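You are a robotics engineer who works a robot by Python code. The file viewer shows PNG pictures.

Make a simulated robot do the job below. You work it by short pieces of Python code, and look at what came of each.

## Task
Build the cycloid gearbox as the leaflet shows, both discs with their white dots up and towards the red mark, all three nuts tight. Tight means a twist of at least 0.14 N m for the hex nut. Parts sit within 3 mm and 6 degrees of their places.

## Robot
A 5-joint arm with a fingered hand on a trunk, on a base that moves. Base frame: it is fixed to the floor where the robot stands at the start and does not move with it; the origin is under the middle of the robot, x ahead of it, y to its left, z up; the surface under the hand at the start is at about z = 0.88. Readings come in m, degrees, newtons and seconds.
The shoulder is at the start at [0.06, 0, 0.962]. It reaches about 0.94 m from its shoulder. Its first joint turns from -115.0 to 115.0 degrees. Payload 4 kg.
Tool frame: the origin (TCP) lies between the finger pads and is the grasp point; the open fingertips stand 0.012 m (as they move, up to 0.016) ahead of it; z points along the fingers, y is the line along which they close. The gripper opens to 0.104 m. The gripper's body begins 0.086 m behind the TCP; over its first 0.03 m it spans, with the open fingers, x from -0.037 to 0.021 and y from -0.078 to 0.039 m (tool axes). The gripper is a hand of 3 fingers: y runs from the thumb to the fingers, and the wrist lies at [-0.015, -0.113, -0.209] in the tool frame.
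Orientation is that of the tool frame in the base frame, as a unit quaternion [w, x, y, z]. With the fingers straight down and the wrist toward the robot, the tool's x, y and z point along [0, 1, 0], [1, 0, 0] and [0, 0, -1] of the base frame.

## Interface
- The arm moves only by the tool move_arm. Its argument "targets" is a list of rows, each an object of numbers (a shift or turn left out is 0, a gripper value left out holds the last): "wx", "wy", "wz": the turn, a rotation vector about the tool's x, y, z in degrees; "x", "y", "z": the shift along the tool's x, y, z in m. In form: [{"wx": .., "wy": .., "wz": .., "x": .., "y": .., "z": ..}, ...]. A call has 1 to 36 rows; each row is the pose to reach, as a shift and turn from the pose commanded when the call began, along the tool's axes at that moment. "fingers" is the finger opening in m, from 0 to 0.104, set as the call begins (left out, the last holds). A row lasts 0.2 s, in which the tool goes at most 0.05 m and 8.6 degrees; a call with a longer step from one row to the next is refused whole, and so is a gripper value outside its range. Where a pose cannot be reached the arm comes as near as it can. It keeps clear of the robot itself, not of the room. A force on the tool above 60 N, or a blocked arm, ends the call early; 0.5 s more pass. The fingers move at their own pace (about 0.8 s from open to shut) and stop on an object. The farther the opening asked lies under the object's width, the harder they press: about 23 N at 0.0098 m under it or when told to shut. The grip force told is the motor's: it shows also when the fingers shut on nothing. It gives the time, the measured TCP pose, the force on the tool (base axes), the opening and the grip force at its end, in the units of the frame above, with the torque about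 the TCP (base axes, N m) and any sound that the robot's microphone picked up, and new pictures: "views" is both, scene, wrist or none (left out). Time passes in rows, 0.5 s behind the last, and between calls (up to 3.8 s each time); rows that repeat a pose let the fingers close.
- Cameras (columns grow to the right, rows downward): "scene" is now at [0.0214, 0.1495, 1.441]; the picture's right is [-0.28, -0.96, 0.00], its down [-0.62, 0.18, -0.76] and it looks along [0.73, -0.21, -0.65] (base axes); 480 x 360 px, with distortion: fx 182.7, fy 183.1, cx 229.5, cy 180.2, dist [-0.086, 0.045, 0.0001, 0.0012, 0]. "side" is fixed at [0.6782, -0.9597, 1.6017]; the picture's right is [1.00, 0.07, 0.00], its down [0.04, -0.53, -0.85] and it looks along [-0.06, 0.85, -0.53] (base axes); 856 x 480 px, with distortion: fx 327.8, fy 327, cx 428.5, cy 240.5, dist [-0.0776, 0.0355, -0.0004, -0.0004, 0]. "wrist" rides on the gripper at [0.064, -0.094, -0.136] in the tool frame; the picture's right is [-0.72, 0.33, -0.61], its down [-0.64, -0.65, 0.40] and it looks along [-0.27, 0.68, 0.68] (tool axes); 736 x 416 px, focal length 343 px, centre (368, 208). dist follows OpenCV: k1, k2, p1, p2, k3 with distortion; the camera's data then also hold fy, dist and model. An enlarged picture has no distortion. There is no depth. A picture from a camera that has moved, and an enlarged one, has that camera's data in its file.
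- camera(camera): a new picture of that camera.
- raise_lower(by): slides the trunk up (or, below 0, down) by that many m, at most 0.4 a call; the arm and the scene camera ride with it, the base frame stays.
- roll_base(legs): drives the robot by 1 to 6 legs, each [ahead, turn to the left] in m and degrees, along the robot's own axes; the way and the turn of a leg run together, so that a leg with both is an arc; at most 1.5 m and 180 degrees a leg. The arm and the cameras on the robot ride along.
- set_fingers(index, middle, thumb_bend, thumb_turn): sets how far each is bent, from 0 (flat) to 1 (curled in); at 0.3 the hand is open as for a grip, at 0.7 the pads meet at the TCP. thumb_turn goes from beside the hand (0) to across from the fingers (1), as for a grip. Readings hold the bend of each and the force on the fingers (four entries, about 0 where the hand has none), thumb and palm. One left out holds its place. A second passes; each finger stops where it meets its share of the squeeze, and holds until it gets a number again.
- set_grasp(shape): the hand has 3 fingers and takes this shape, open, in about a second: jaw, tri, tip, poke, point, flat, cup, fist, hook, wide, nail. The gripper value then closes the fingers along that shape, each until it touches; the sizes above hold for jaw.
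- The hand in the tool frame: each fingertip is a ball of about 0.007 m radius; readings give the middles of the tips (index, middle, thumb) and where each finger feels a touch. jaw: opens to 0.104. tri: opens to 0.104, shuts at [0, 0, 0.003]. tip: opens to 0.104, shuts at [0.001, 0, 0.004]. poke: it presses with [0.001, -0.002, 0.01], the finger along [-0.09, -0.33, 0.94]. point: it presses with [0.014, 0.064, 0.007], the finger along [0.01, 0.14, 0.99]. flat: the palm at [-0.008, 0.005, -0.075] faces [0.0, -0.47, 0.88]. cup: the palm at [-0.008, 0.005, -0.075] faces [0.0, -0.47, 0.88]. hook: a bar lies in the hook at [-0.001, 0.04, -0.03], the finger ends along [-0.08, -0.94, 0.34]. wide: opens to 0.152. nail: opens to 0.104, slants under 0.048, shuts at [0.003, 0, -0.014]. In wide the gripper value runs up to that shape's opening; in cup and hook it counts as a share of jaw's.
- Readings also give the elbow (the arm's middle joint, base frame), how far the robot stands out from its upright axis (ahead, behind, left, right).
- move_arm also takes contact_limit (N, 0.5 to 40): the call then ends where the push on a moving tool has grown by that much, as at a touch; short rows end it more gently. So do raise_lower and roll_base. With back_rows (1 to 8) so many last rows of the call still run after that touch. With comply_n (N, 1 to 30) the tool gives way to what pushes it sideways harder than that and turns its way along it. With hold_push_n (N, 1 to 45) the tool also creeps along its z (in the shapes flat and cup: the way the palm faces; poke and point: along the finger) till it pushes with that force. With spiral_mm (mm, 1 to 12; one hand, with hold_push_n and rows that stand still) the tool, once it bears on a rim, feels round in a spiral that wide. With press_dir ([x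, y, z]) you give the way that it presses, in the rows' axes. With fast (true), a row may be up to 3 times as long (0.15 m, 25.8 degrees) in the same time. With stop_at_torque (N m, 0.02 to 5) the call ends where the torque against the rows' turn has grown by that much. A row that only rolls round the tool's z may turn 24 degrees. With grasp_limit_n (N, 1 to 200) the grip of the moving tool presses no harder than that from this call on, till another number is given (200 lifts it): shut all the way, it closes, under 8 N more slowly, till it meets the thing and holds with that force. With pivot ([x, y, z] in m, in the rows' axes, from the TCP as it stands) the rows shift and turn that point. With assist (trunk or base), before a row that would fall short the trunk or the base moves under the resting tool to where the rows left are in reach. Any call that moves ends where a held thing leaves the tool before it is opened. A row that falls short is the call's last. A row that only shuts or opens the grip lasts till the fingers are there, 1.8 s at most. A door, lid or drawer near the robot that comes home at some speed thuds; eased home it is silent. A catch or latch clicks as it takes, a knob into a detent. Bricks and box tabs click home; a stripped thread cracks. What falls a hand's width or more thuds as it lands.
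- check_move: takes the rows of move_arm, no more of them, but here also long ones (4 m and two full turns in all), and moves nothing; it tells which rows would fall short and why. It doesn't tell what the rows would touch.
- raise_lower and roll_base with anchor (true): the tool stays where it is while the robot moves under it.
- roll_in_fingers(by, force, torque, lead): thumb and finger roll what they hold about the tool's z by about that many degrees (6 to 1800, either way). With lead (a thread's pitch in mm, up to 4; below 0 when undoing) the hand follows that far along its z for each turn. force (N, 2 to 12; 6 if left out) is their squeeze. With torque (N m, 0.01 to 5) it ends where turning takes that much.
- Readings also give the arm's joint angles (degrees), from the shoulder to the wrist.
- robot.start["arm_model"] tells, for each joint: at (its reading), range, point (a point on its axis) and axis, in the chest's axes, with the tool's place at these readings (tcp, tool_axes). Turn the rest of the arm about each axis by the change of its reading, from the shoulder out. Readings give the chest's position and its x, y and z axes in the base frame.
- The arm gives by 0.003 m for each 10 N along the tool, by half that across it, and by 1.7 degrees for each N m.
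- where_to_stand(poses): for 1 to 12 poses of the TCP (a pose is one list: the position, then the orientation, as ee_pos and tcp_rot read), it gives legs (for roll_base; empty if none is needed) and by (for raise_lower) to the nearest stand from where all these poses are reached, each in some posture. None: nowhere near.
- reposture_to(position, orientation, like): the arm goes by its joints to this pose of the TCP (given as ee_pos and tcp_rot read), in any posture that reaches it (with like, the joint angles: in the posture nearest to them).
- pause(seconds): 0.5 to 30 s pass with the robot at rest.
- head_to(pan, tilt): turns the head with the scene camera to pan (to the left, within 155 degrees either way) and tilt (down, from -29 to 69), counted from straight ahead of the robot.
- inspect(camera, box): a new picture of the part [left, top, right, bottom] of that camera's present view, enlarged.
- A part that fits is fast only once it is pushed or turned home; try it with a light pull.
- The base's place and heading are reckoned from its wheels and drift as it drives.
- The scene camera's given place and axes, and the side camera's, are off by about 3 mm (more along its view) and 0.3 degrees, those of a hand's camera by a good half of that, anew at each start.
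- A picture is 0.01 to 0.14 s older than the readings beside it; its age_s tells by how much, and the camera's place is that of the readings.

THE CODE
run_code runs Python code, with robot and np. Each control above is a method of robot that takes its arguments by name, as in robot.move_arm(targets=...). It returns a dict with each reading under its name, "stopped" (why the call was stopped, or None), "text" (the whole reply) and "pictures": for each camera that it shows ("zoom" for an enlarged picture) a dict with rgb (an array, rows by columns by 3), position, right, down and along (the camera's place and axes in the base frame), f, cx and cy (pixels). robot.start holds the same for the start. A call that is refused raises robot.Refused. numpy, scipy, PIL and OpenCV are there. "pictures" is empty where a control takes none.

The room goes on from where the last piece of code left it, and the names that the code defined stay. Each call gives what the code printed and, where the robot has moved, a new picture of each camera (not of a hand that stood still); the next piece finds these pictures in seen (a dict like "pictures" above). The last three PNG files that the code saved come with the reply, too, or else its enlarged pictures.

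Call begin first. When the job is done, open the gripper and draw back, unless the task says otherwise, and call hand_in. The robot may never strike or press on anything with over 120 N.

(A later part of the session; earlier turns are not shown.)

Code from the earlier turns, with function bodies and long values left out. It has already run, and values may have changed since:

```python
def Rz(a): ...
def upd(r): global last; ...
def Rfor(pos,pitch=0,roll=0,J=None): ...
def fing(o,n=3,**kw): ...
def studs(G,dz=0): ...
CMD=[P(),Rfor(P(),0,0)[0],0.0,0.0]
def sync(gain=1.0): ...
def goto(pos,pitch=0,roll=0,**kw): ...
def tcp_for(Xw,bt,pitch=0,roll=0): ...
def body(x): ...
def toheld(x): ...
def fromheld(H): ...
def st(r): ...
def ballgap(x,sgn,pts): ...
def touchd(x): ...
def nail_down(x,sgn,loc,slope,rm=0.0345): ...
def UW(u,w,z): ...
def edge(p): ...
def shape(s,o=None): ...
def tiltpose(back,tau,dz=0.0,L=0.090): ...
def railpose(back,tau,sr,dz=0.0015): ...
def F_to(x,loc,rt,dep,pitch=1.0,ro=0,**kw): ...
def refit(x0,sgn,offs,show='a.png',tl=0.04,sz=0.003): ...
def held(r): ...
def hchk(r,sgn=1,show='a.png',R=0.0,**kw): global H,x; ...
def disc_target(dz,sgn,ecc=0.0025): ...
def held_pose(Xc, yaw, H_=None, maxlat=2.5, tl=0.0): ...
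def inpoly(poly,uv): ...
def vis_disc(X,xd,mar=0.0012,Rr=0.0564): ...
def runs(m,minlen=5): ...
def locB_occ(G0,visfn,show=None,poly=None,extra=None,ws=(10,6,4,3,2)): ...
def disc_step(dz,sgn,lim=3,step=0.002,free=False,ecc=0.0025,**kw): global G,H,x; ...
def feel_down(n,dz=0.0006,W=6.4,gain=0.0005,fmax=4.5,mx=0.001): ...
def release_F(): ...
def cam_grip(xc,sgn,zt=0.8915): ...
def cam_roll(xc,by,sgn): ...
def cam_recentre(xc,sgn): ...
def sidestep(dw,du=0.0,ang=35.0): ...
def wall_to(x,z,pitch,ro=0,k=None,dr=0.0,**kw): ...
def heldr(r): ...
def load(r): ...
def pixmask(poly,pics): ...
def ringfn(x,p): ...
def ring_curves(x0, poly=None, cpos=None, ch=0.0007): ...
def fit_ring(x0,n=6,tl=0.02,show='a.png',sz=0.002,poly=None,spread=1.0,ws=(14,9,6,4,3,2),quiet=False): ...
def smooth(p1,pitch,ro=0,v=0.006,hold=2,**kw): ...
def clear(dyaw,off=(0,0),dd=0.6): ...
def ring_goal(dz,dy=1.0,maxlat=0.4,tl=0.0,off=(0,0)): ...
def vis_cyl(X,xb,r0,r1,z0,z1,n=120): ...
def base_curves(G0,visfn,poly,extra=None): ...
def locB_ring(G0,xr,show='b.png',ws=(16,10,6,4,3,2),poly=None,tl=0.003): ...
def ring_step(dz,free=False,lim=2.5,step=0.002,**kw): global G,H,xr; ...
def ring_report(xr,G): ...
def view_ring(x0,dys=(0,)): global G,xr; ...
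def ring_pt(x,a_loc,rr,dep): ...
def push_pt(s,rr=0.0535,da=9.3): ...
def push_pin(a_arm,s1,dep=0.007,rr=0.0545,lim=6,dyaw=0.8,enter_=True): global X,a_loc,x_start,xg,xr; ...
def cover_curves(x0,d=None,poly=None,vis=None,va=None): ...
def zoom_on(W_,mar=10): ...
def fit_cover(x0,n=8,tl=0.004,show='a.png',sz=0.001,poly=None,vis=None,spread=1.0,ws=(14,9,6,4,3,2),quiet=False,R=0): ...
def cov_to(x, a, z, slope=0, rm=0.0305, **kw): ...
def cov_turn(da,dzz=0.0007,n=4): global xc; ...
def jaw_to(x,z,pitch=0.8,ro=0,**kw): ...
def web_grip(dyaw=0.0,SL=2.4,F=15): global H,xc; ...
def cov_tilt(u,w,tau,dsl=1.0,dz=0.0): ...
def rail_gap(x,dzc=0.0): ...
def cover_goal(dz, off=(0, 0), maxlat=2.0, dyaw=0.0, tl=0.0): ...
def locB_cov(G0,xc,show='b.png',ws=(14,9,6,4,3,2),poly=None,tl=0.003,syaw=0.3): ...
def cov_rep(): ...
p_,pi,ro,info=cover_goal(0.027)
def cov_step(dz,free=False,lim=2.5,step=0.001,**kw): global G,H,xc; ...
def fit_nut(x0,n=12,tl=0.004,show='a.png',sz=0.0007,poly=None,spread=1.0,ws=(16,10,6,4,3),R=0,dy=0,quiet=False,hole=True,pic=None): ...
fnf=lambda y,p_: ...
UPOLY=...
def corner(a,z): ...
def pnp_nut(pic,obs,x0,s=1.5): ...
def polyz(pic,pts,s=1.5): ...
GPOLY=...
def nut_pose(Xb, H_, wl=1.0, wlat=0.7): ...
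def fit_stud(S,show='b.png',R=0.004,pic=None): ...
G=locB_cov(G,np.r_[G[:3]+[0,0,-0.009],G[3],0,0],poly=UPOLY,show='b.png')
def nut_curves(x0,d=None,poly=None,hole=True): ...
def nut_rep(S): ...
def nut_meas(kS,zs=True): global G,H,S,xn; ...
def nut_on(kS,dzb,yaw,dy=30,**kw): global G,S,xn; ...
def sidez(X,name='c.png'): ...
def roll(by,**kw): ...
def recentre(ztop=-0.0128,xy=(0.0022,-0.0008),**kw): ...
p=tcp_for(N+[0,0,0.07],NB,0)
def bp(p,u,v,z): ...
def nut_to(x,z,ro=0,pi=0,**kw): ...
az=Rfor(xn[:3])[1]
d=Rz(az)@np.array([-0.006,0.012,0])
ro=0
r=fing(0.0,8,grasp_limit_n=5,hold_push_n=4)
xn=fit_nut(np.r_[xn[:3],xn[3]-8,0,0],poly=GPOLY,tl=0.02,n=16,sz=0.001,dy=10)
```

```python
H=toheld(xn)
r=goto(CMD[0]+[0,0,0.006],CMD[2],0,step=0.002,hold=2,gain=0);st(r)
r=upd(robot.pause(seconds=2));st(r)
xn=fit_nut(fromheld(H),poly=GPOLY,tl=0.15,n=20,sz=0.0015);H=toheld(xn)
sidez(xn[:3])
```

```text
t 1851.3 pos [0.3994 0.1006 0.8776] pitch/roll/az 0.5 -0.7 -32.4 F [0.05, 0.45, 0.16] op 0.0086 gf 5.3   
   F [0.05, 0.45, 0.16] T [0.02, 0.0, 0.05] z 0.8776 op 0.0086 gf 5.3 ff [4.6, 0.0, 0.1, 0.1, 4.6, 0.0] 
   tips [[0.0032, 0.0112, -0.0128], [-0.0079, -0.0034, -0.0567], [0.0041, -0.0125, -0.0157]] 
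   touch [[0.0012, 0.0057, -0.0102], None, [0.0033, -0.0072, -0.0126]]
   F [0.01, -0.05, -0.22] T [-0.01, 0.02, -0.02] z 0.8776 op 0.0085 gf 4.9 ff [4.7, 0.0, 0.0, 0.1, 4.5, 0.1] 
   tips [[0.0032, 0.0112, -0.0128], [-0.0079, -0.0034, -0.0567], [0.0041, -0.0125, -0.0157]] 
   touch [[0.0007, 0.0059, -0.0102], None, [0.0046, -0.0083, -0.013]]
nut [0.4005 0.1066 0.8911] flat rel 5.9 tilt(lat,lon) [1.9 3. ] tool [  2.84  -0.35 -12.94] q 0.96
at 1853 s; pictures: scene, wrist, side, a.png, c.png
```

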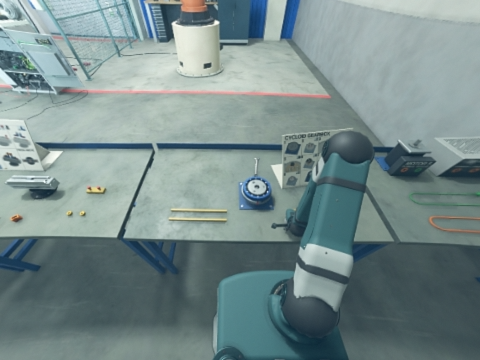

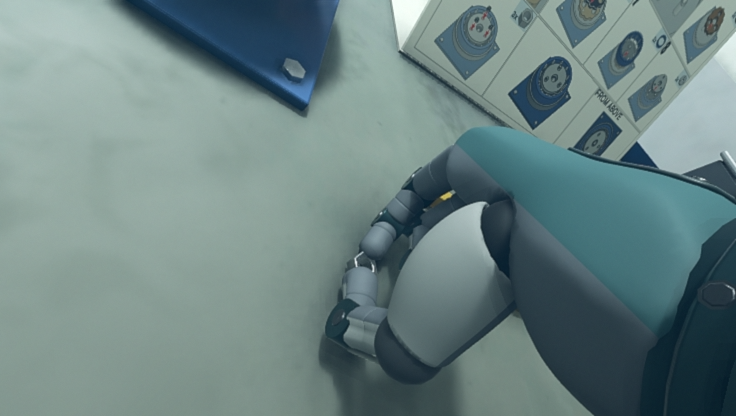

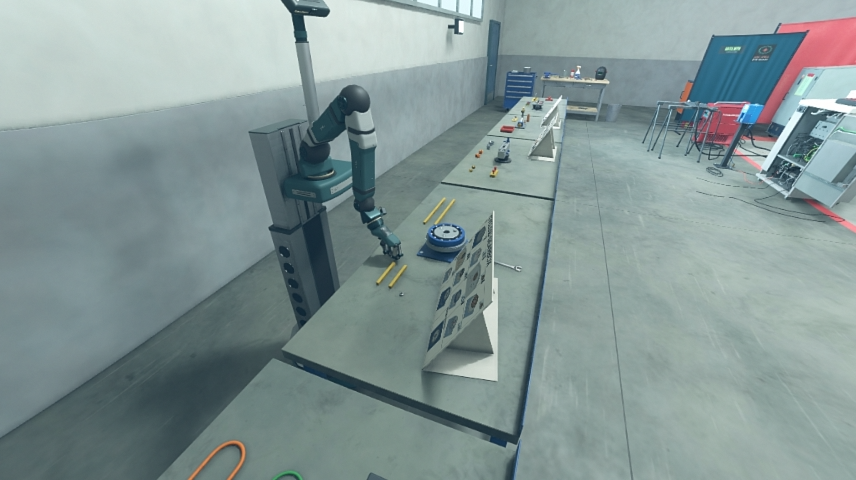

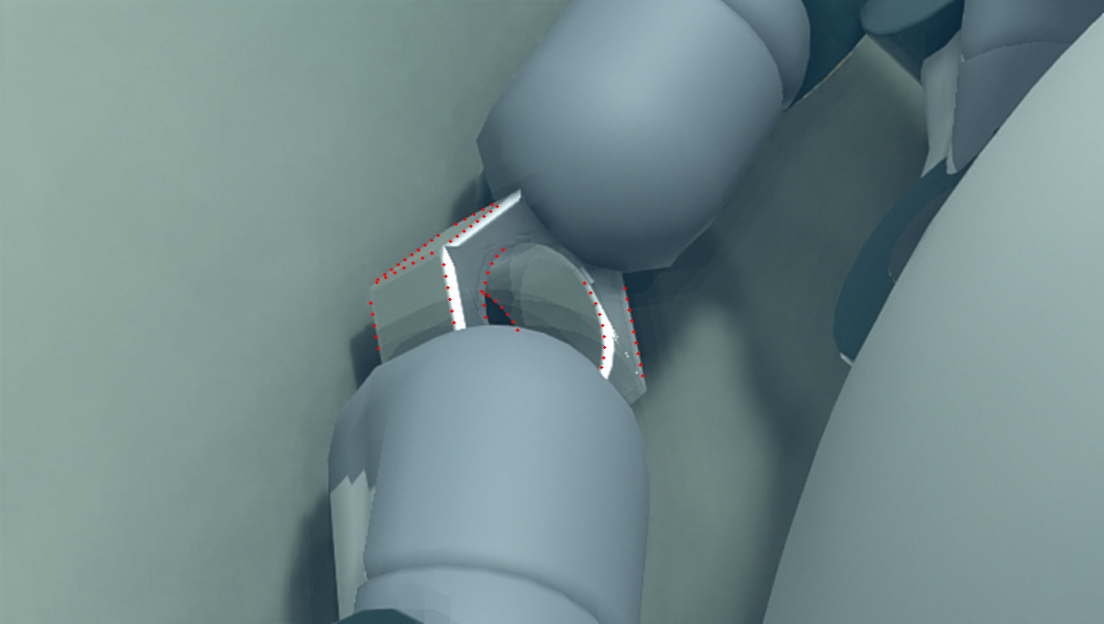

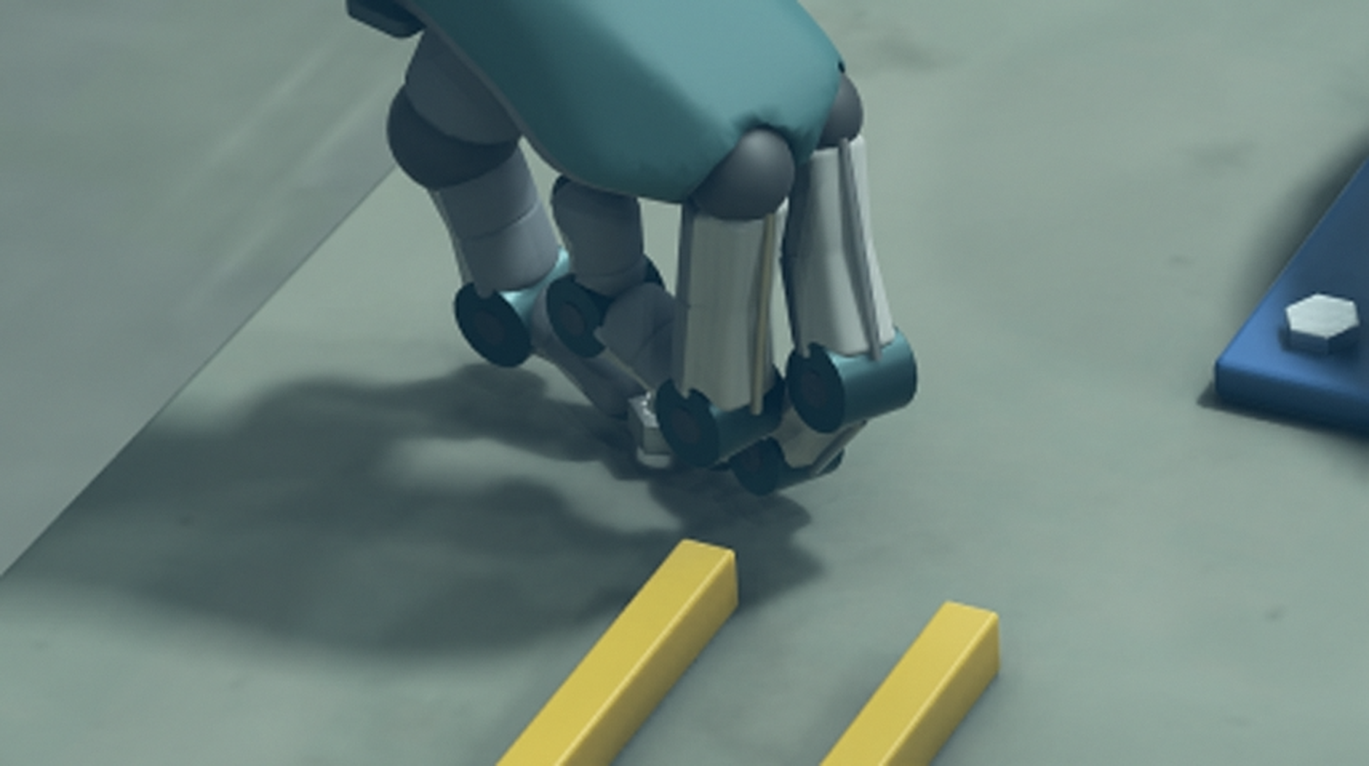

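```python
kS=2;S=studs(G)[kS]
r=smooth(np.r_[CMD[0][:2],0.99],CMD[2],0,v=0.008);st(r)
xn=fit_nut(fromheld(H),poly=GPOLY,tl=0.15,n=16,sz=0.0015);H=toheld(xn)
p,pi,ro=nut_pose(S+[0,0,0.03],H,wlat=0.85);print(p,pi,ro)
r=smooth(p,pi,ro,v=0.01);st(r)
nut_meas(kS)
r=goto(*nut_pose(S+[0,0,0.014],H,wlat=0.85),step=0.004,hold=2,gain=0);nut_meas(kS)
sidez(S)
```

```text
Traceback (most recent call last):
  File "code244", line 2, in <module>
    r=smooth(np.r_[CMD[0][:2],0.99],CMD[2],0,v=0.008);st(r)
  File "code174", line 6, in smooth
    s=k/n;s=s*s*(3-2*s);p=p0+s*(p1-p0);a,b=pi0+s*(pitch-pi0),ro0+s*(ro-ro0);q=joints(p,a,b);assert q is not None and 14<q[2]<146 and q[1]>-17 and abs(q[3])<114,q
                                                                                                   ^^^^^^^^^^^^^^^^^^^^^^^^^^^^^^^^^^^^^^^^^^^^^^^^^^^^^^^^^^^^
AssertionError: [-32.1113  25.0336 146.1428 -29.0341   0.    ]
at 1853 s; pictures: none, as the robot has not moved
```

```python
r=smooth(np.r_[CMD[0][:2],0.92],CMD[2],0,v=0.008)
az=Rfor(CMD[0])[1]
r=smooth(np.r_[(CMD[0]+Rz(az)@[0.025,0,0])[:2],0.99],CMD[2],0,v=0.008);st(r)
xn=fit_nut(fromheld(H),poly=GPOLY,tl=0.15,n=16,sz=0.0015);H=toheld(xn)
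p,pi,ro=nut_pose(S+[0,0,0.03],H,wlat=0.85);print(p,pi,ro)
r=smooth(p,pi,ro,v=0.01);st(r)
nut_meas(kS)
r=goto(*nut_pose(S+[0,0,0.014],H,wlat=0.85),step=0.004,hold=2,gain=0);nut_meas(kS)
sidez(S)
```

```text
F [0.06, 0.01, 0.08] T [-0.01, -0.03, 0.01] z 0.9872 op 0.0089 gf 4.9 ff [4.7, 0.0, 0.0, 0.0, 4.6, 0.1] 
   tips [[0.003, 0.0105, -0.014], [-0.0079, -0.0034, -0.0567], [0.0037, -0.0141, -0.0143]] 
   touch [[0.0001, 0.0051, -0.009], None, [0.0035, -0.0078, -0.0117]]
nut [0.4213 0.0935 1.0016] flat rel 3.8 tilt(lat,lon) [-1.5  0.3] tool [  2.8   -0.9  -11.61] q 0.92
[0.5921 0.1613 0.9909] 1.1249826584957316 2.005256105042031
   F [0.43, 0.19, 0.22] T [-0.01, 0.01, -0.01] z 0.989 op 0.0089 gf 5.2 ff [4.6, 0.1, 0.1, 0.0, 4.4, 0.0] 
   tips [[0.003, 0.0105, -0.014], [-0.0079, -0.0034, -0.0567], [0.0037, -0.0141, -0.0143]] 
   touch [[-0.0005, 0.0045, -0.0092], None, [0.0025, -0.0084, -0.0106]]
nut [0.5919 0.1642 1.0026] flat rel 3.3 tilt(lat,lon) [-1.5  1. ] tool [  2.99  -0.81 -11.59] q 0.89
base [ 0.5988  0.1978  0.9694 16.0211] tilt [-0.02 -0.25] q 0.85
   nut bottom - stud top (far,left,up) [ 1.34 -0.33 26.33] hand [1.1 2. ]
t 1866.2 pos [0.5912 0.1618 0.9763] pitch/roll/az 1.9 3.2 -16.1 F [-0.14, 0.0, 0.02] op 0.0088 gf 5.5   
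nut [0.5906 0.1647 0.99  ] flat rel 1.6 tilt(lat,lon) [-1.1 -0.3] tool [  2.86  -0.78 -11.38] q 0.78
base [ 0.5994  0.1971  0.9692 15.6733] tilt [ 0.2  -0.18] q 0.87
   nut bottom - stud top (far,left,up) [-0.71  0.24 13.98] hand [2.2 3.8]
at 1866 s; pictures: scene, wrist, side, a.png, b.png, c.png
```

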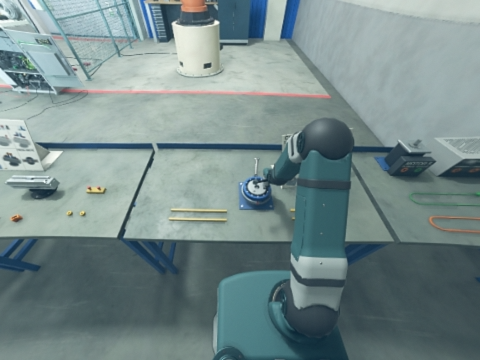

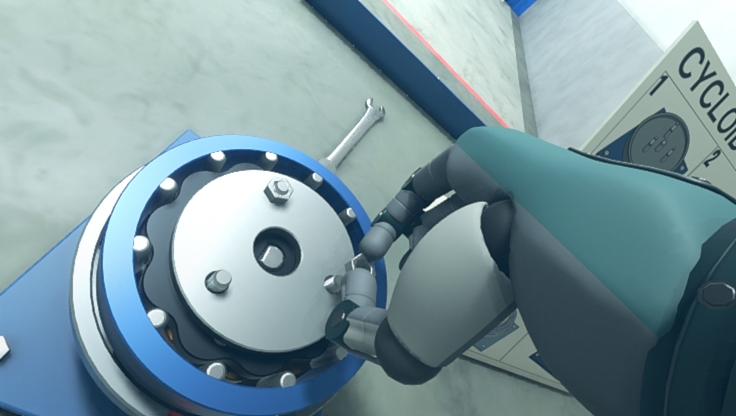

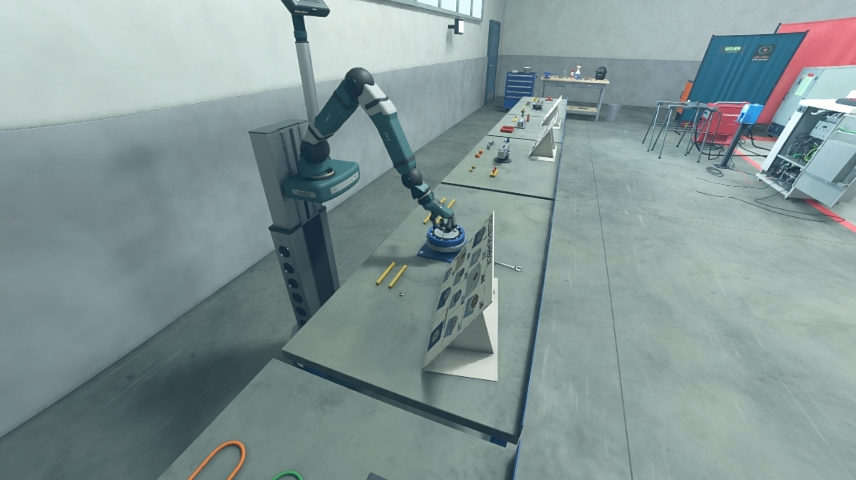

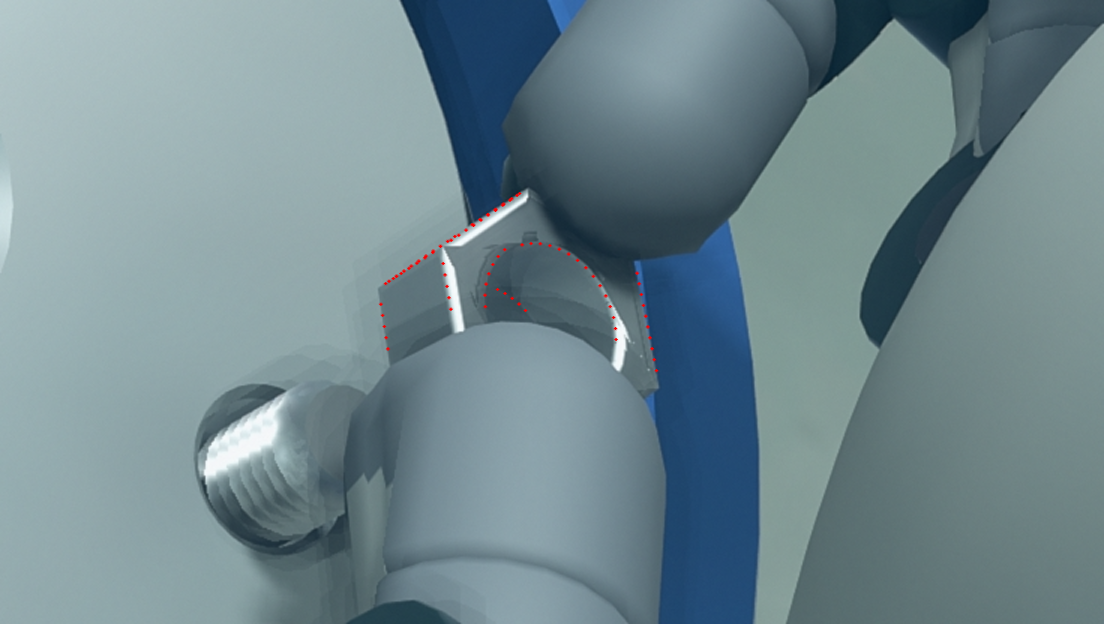

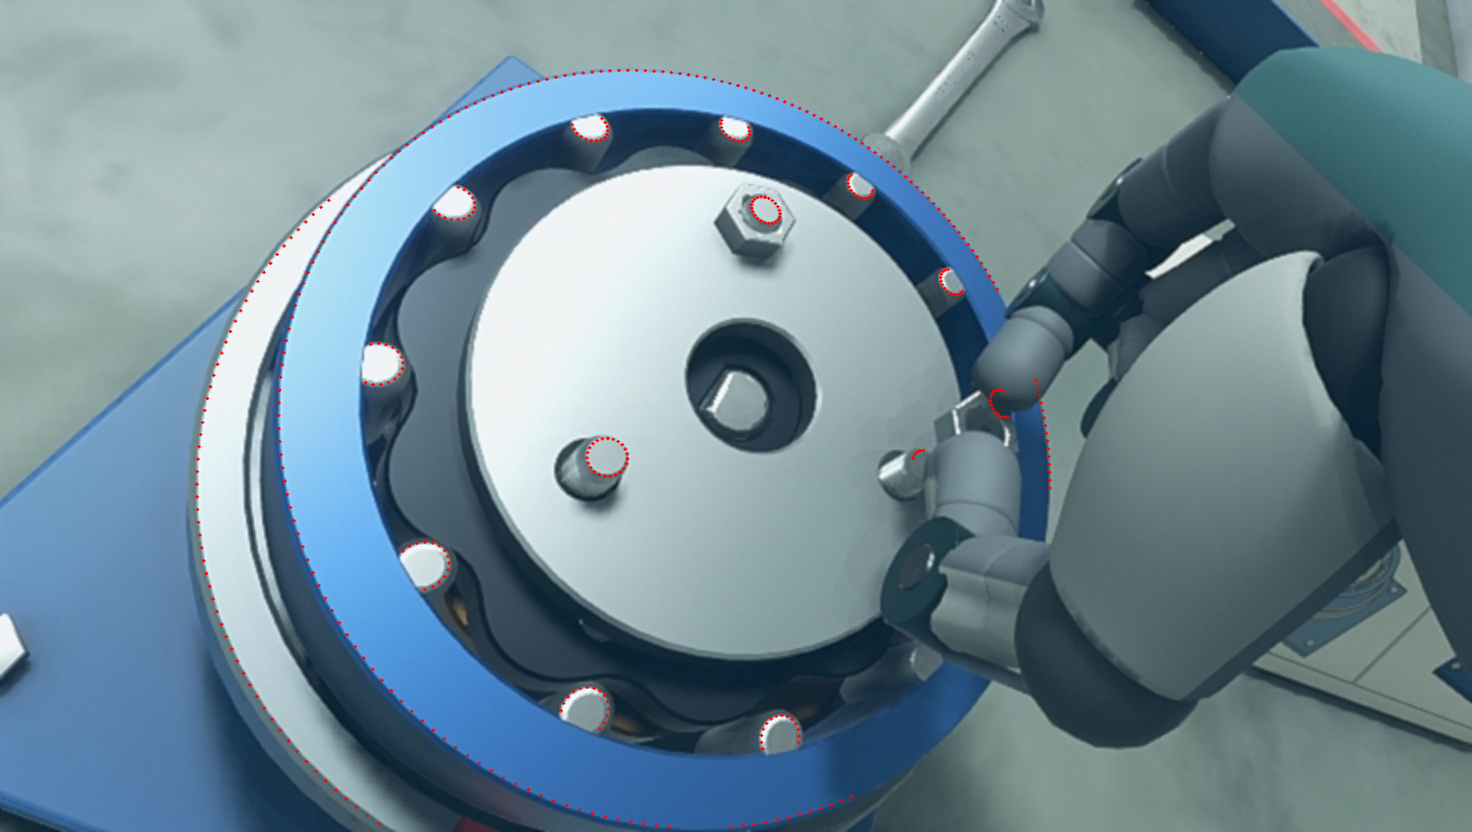

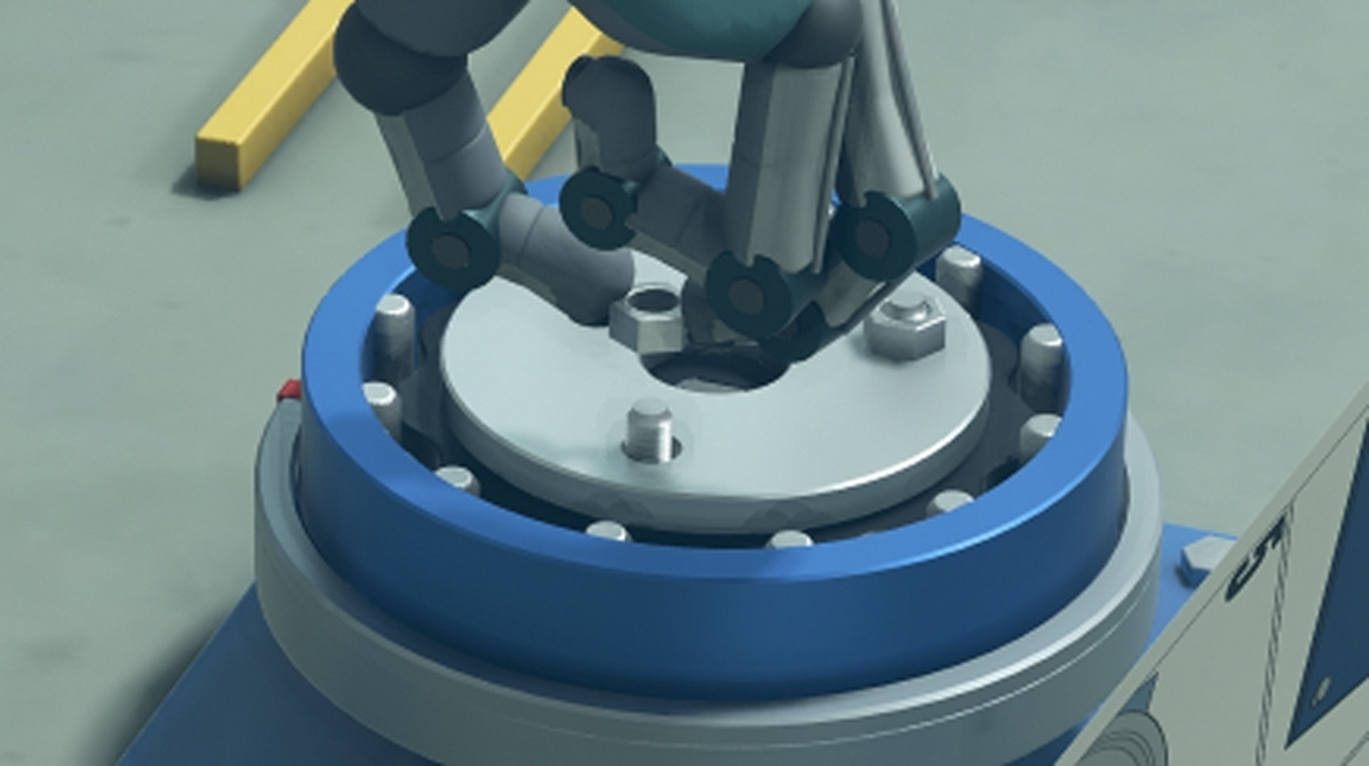

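```python
r=goto(*nut_pose(S+[0,0,0.004],H,wlat=0.85),step=0.002,hold=2,gain=0);nut_meas(kS)
r=goto(*nut_pose(S+[0,0,0.002],H,wlat=0.85),step=0.001,hold=2,gain=0,contact_limit=1.5);nut_meas(kS)
sidez(S)
```

```text
t 1867.9 pos [0.5926 0.159  0.966 ] pitch/roll/az 1.4 4.2 -16.4 F [-0.11, -0.1, 0.25] op 0.0088 gf 4.9   
nut [0.5912 0.164  0.9797] flat rel -0.4 tilt(lat,lon) [-0.4 -0.9] tool [  2.67  -0.75 -11.05] q 0.89
base [ 0.5993  0.1984  0.9694 15.7944] tilt [ 0.08 -0.23] q 0.86
   nut bottom - stud top (far,left,up) [ 0.54 -1.37  3.51] hand [1.8 4.7]
t 1869.1 pos [0.5925 0.1624 0.9644] pitch/roll/az 1.0 4.6 -15.9 F [-0.44, 0.09, 0.37] op 0.0088 gf 5.3   
nut [0.5917 0.1649 0.9773] flat rel 1.8 tilt(lat,lon) [-1.7  1.1] tool [  2.27  -0.04 -10.22] q 0.86
base [ 0.5983  0.1982  0.969  16.0109] tilt [ 0.11 -0.02] q 0.90
   nut bottom - stud top (far,left,up) [ 1.49 -0.08  1.59] hand [0.9 4.5]
at 1869 s; pictures: scene, wrist, side, a.png, b.png, c.png
```

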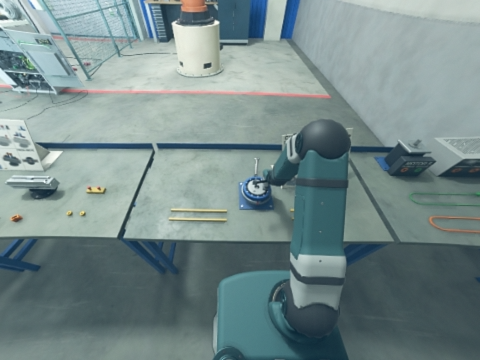

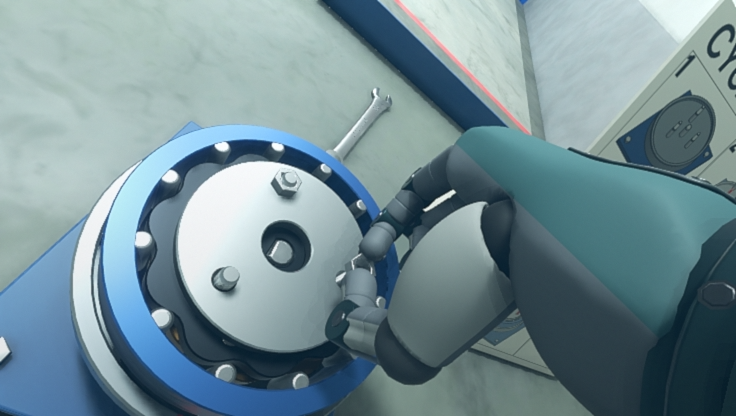

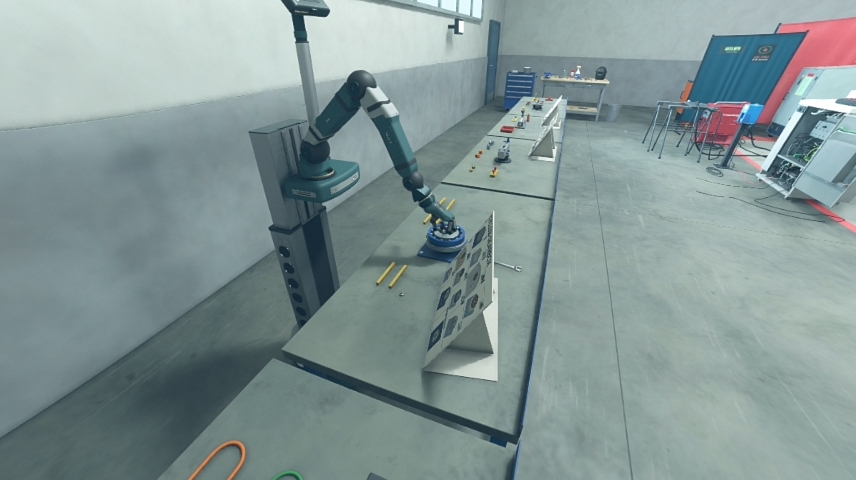

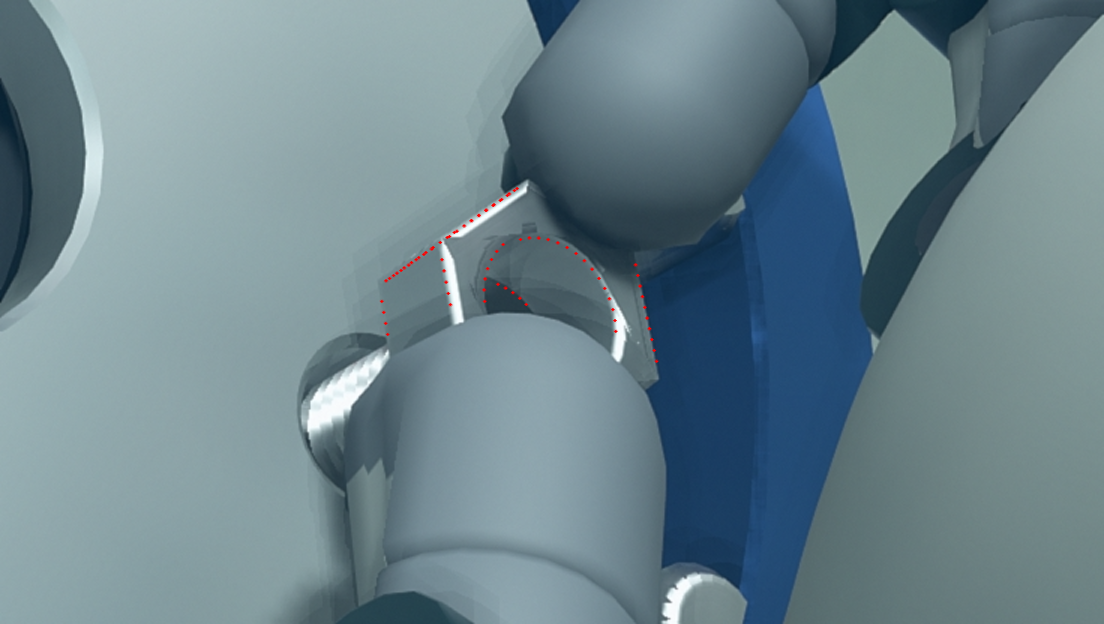

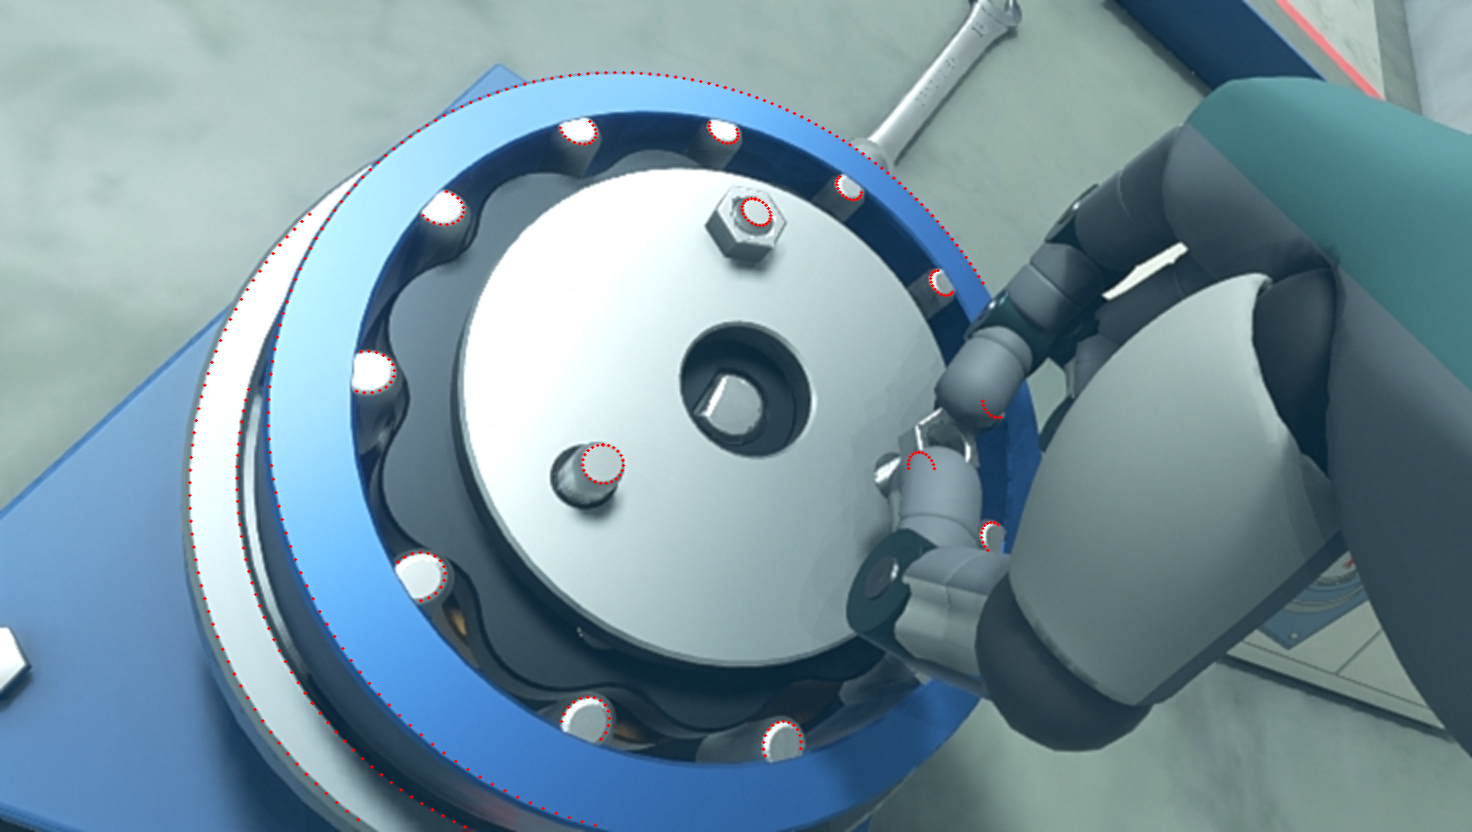

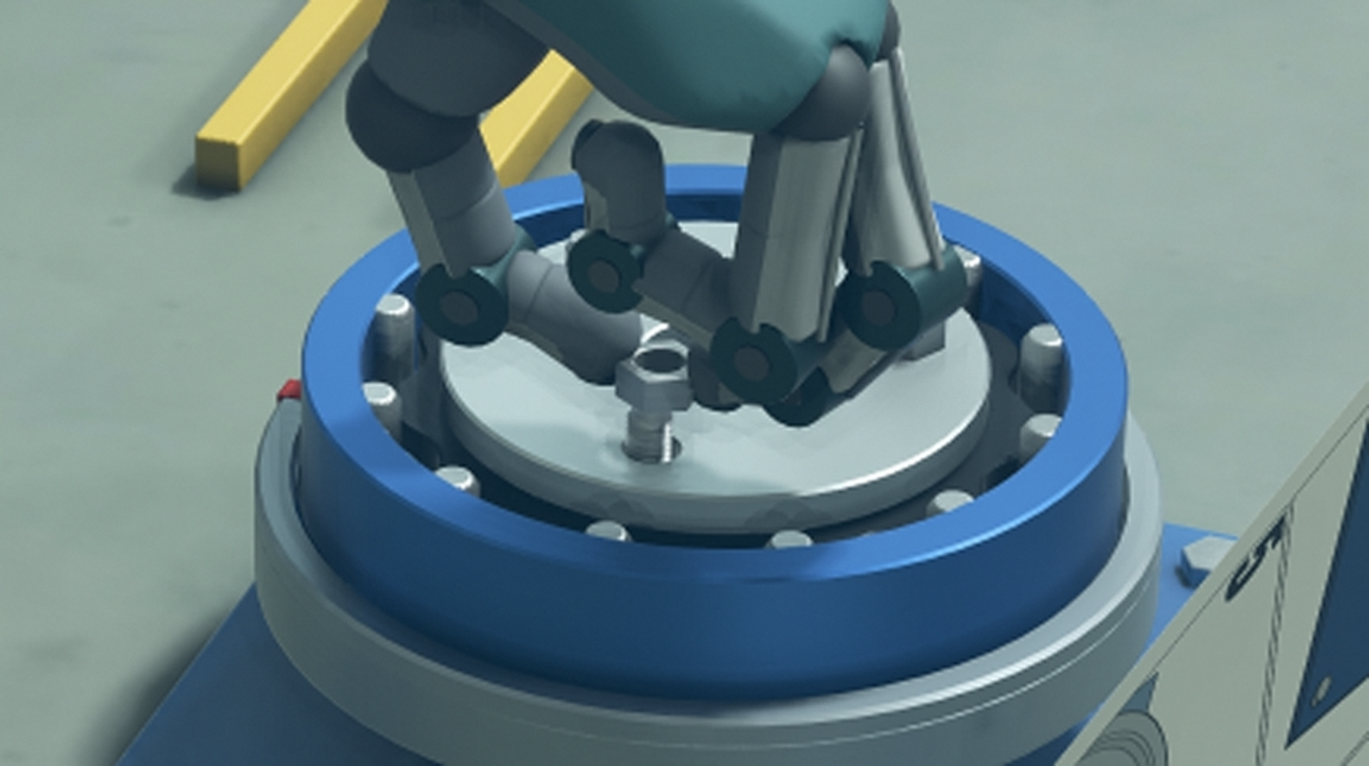

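```python
az=Rfor(S)[1]
r=goto(CMD[0]+Rz(az)@[-0.0011,0,0],CMD[2],CMD[3],step=0.0005,hold=2,gain=0);nut_meas(kS)
R_,t_=body(xn);b=R_@[0,0,-0.0068]+t_;e=b-S;e[2]=0
if np.linalg.norm(e)<0.001:
    r=goto(CMD[0]-0.5*e+[0,0,-0.006],CMD[2],CMD[3],step=0.0006,gain=0,contact_limit=1.5);st(r);nut_meas(kS)
sidez(S)
```

```text
t 1870.2 pos [0.5915 0.1623 0.9654] pitch/roll/az 1.0 4.5 -16.0 F [-0.19, -0.28, -0.28] op 0.0088 gf 4.7   
nut [0.5904 0.1655 0.9779] flat rel 0.4 tilt(lat,lon) [-0.8  0.3] tool [  2.57  -0.43 -10.73] q 0.88
base [ 0.5992  0.1979  0.9692 15.982 ] tilt [ 0.12 -0.07] q 0.88
   nut bottom - stud top (far,left,up) [-0.87  0.37  1.86] hand [0.9 4.5]
t 1872.9 pos [0.5917 0.1629 0.9599] pitch/roll/az 1.0 4.5 -16.0 F [-1.1, -0.5, 1.6] op 0.0088 gf 4.7 STOP: stopped in row 11: the force on the tool changed by as much as was asked; the commanded pose now lies on the row's line, as far along as the tool got 
   F [-1.1, -0.5, 1.6] T [0.0, 0.0, 0.01] z 0.9599 op 0.0088 gf 4.7 ff [5.4, 0.1, 0.0, 0.0, 5.8, 0.0] 
   tips [[0.0036, 0.0109, -0.014], [-0.0079, -0.0034, -0.0567], [0.0019, -0.0126, -0.0141]] 
   touch [[0.0002, 0.004, -0.0073], None, [0.0004, -0.0079, -0.0094]]
nut [0.5901 0.1655 0.9713] flat rel -0.7 tilt(lat,lon) [-0.3  0.2] tool [  2.52  -1.11 -10.15] q 0.87
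base [ 0.599   0.1976  0.9673 15.8628] tilt [ 0.1  -0.11] q 0.91
   nut bottom - stud top (far,left,up) [-0.93  0.6  -2.8 ] hand [0.9 4.5]
at 1873 s; pictures: scene, wrist, side, a.png, b.png, c.png
```

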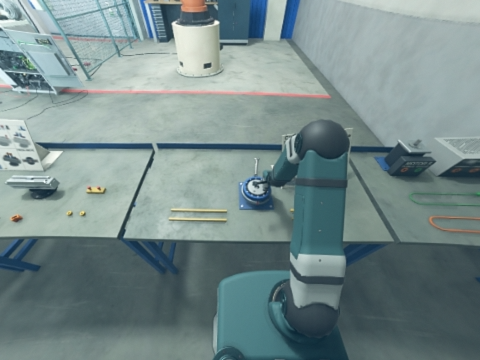

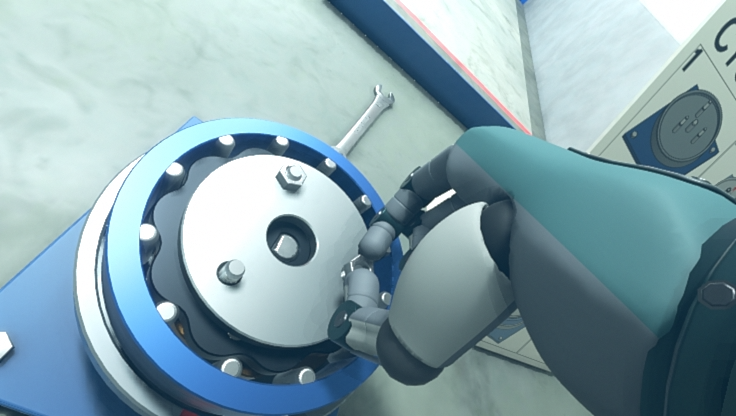

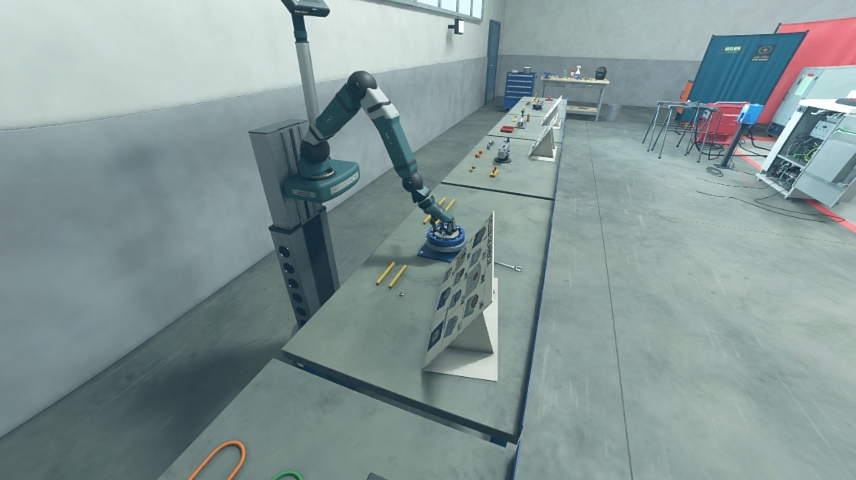

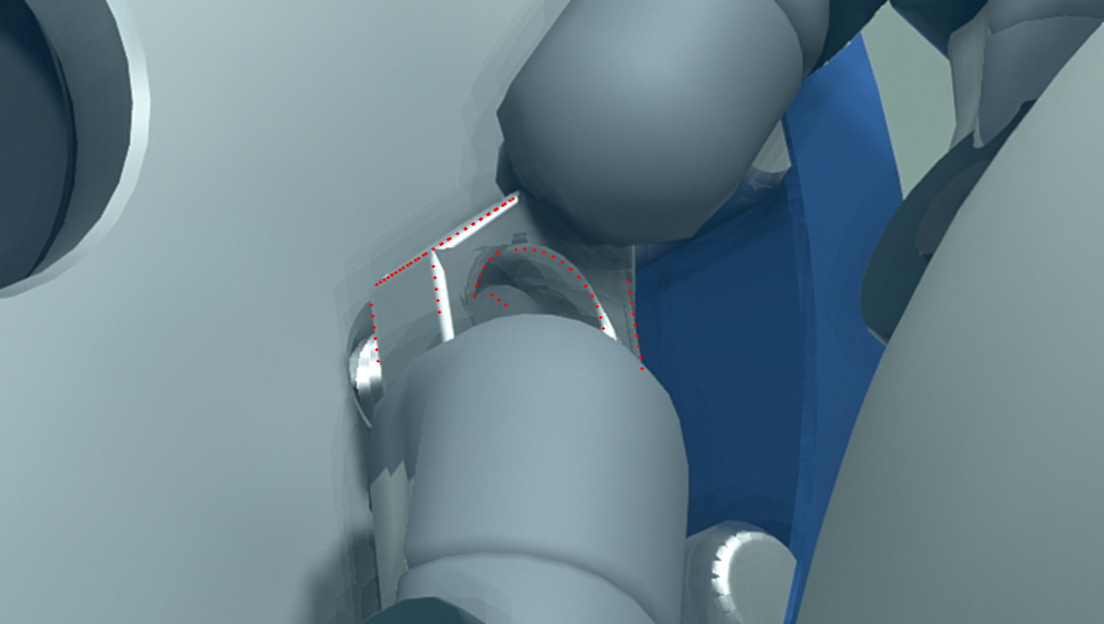

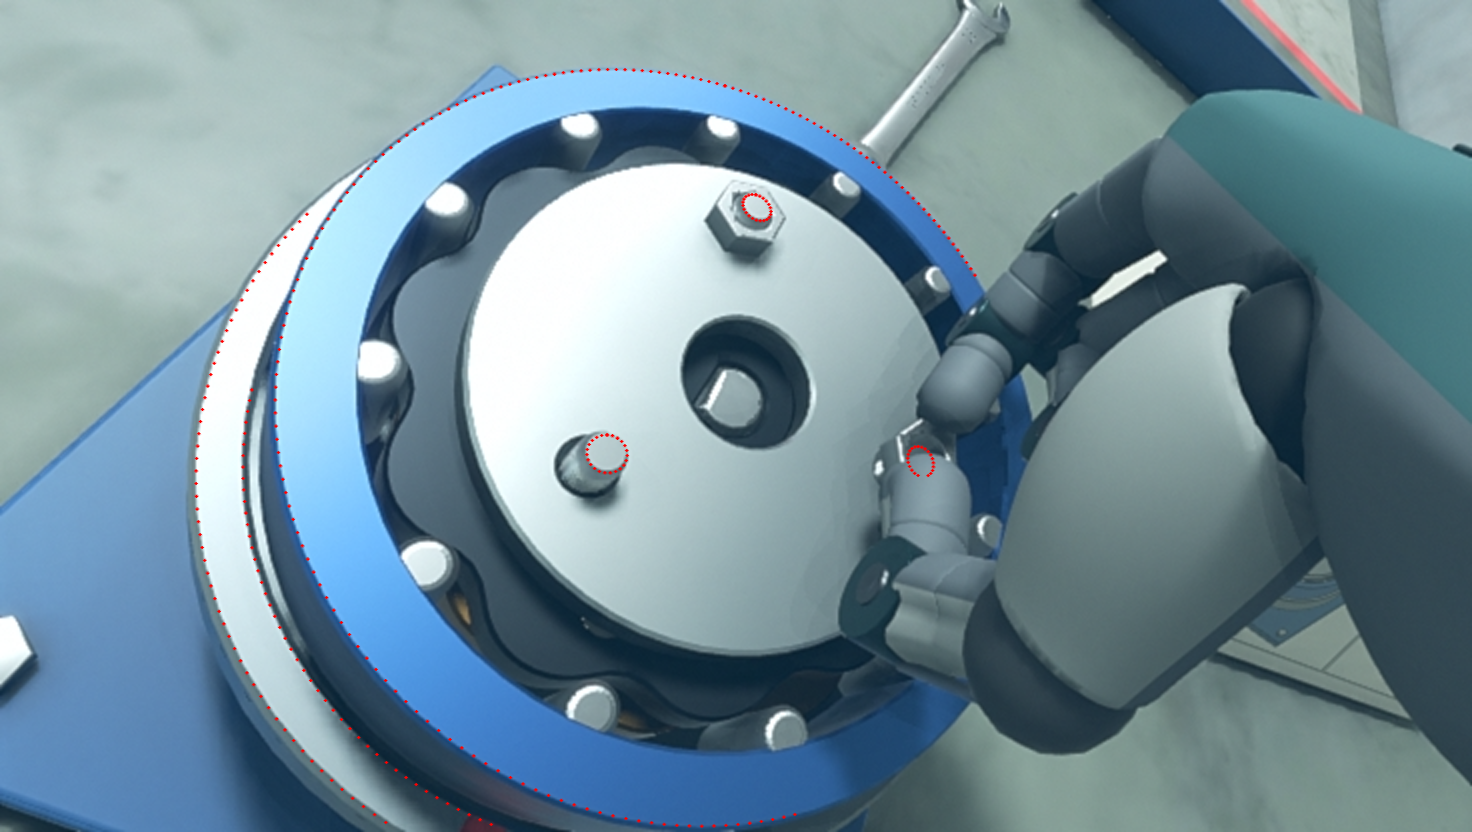

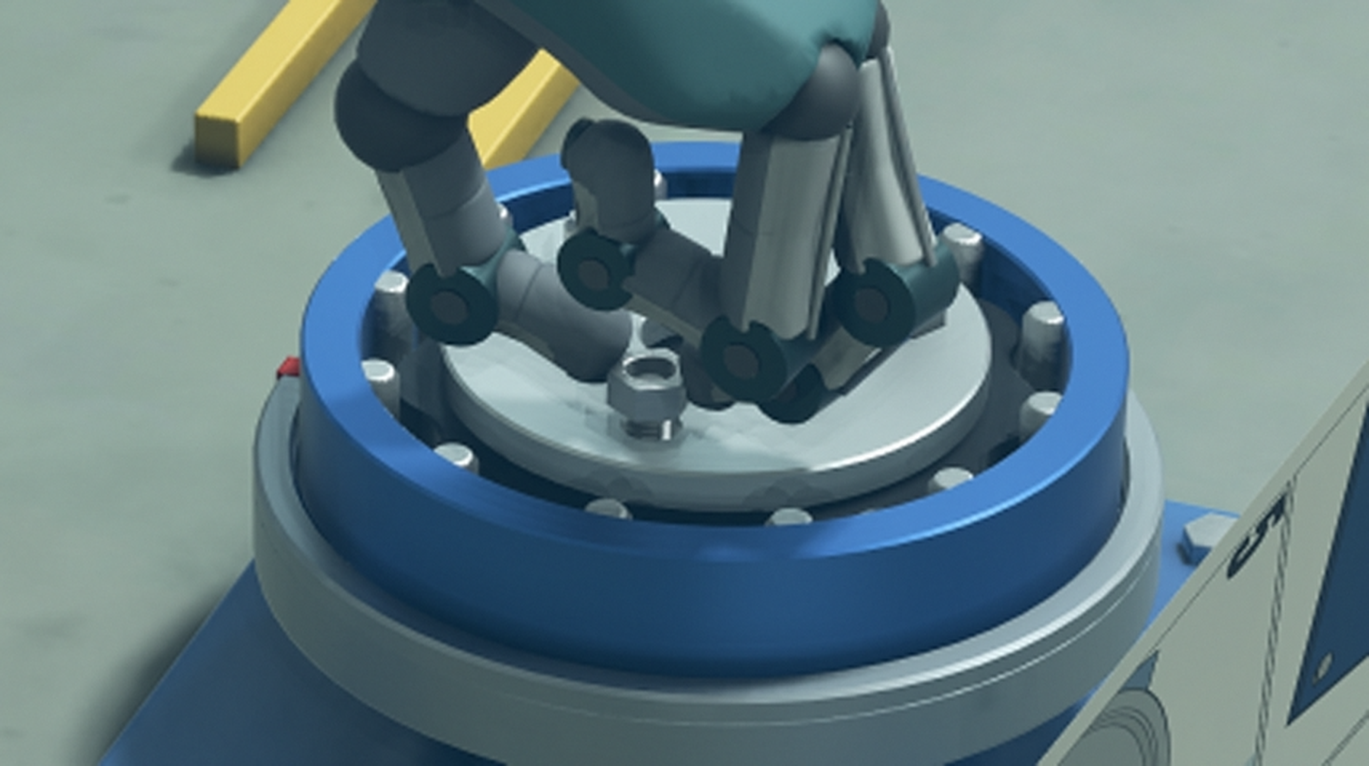

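```python
fing(0.021,5,grasp_limit_n=200)
nut_on(kS,-0.003,xn[3],dy=10,tl=0.03)
def recentre(ztop=-0.0128,xy=(0.0022,-0.0008),**kw):
    r=goto(tcp_for(np.r_[S[:2],xn[2]],[xy[0],xy[1],ztop],0,0),0,0,step=0.0008,astep=2,hold=2,contact_limit=3,gain=0,**kw);return r
recentre();nut_on(kS,-0.003,xn[3],dy=0,tl=0.02)
r=roll(360,force=6,torque=0.2)
nut_on(kS,-0.0045,xn[3],dy=30,sz=0.001)
sidez(S)
```

```text
base [ 0.5992  0.1977  0.9674 15.9904] tilt [ 0.12 -0.09] q 0.90
nut [0.5903 0.1653 0.9712] flat rel 1.0 tilt(lat,lon) [ 0.7 -1.2] tool [  2.44  -0.86 -10.1 ] q 0.88
   nut bottom - stud top (far,left,up) [-0.63  0.45 -2.99] hand [0.9 4.5]
t 1876.0 pos [0.5913 0.1623 0.9579] pitch/roll/az -0.3 0.1 -15.9 F [0.25, 0.04, -0.15] op 0.0214 gf 0.1   
base [ 0.5993  0.1969  0.9671 16.0496] tilt [-0.08 -0.38] q 0.87
nut [0.5905 0.1647 0.971 ] flat rel 0.5 tilt(lat,lon) [ 0.1 -0.6] tool [  2.02  -1.27 -12.62] q 0.85
   nut bottom - stud top (far,left,up) [-0.76  0.56 -2.84] hand [0. 0.]
ROLL None | fingers rolled: 359.0 ; strokes: 10 | pos [0.5921, 0.1621, 0.9564] F [-0.09, -1.0, 0.84] T [0.02, -0.01, -0.03] op 0.0147 tips [0.0091, 0.0132, -0.0133] [-0.0023, -0.015, -0.0149] touch None []
base [ 0.6002  0.1969  0.9667 15.8601] tilt [ 0.08 -0.11] q 0.91
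nut [0.5912 0.1644 0.9682] flat rel 1.4 tilt(lat,lon) [0. 0.] tool [  1.95  -1.57 -11.83] q 0.92
   nut bottom - stud top (far,left,up) [-0.92  0.2  -5.23] hand [-0.3  0.2]
at 1899 s; pictures: scene, wrist, side, b.png, a.png, c.png
```

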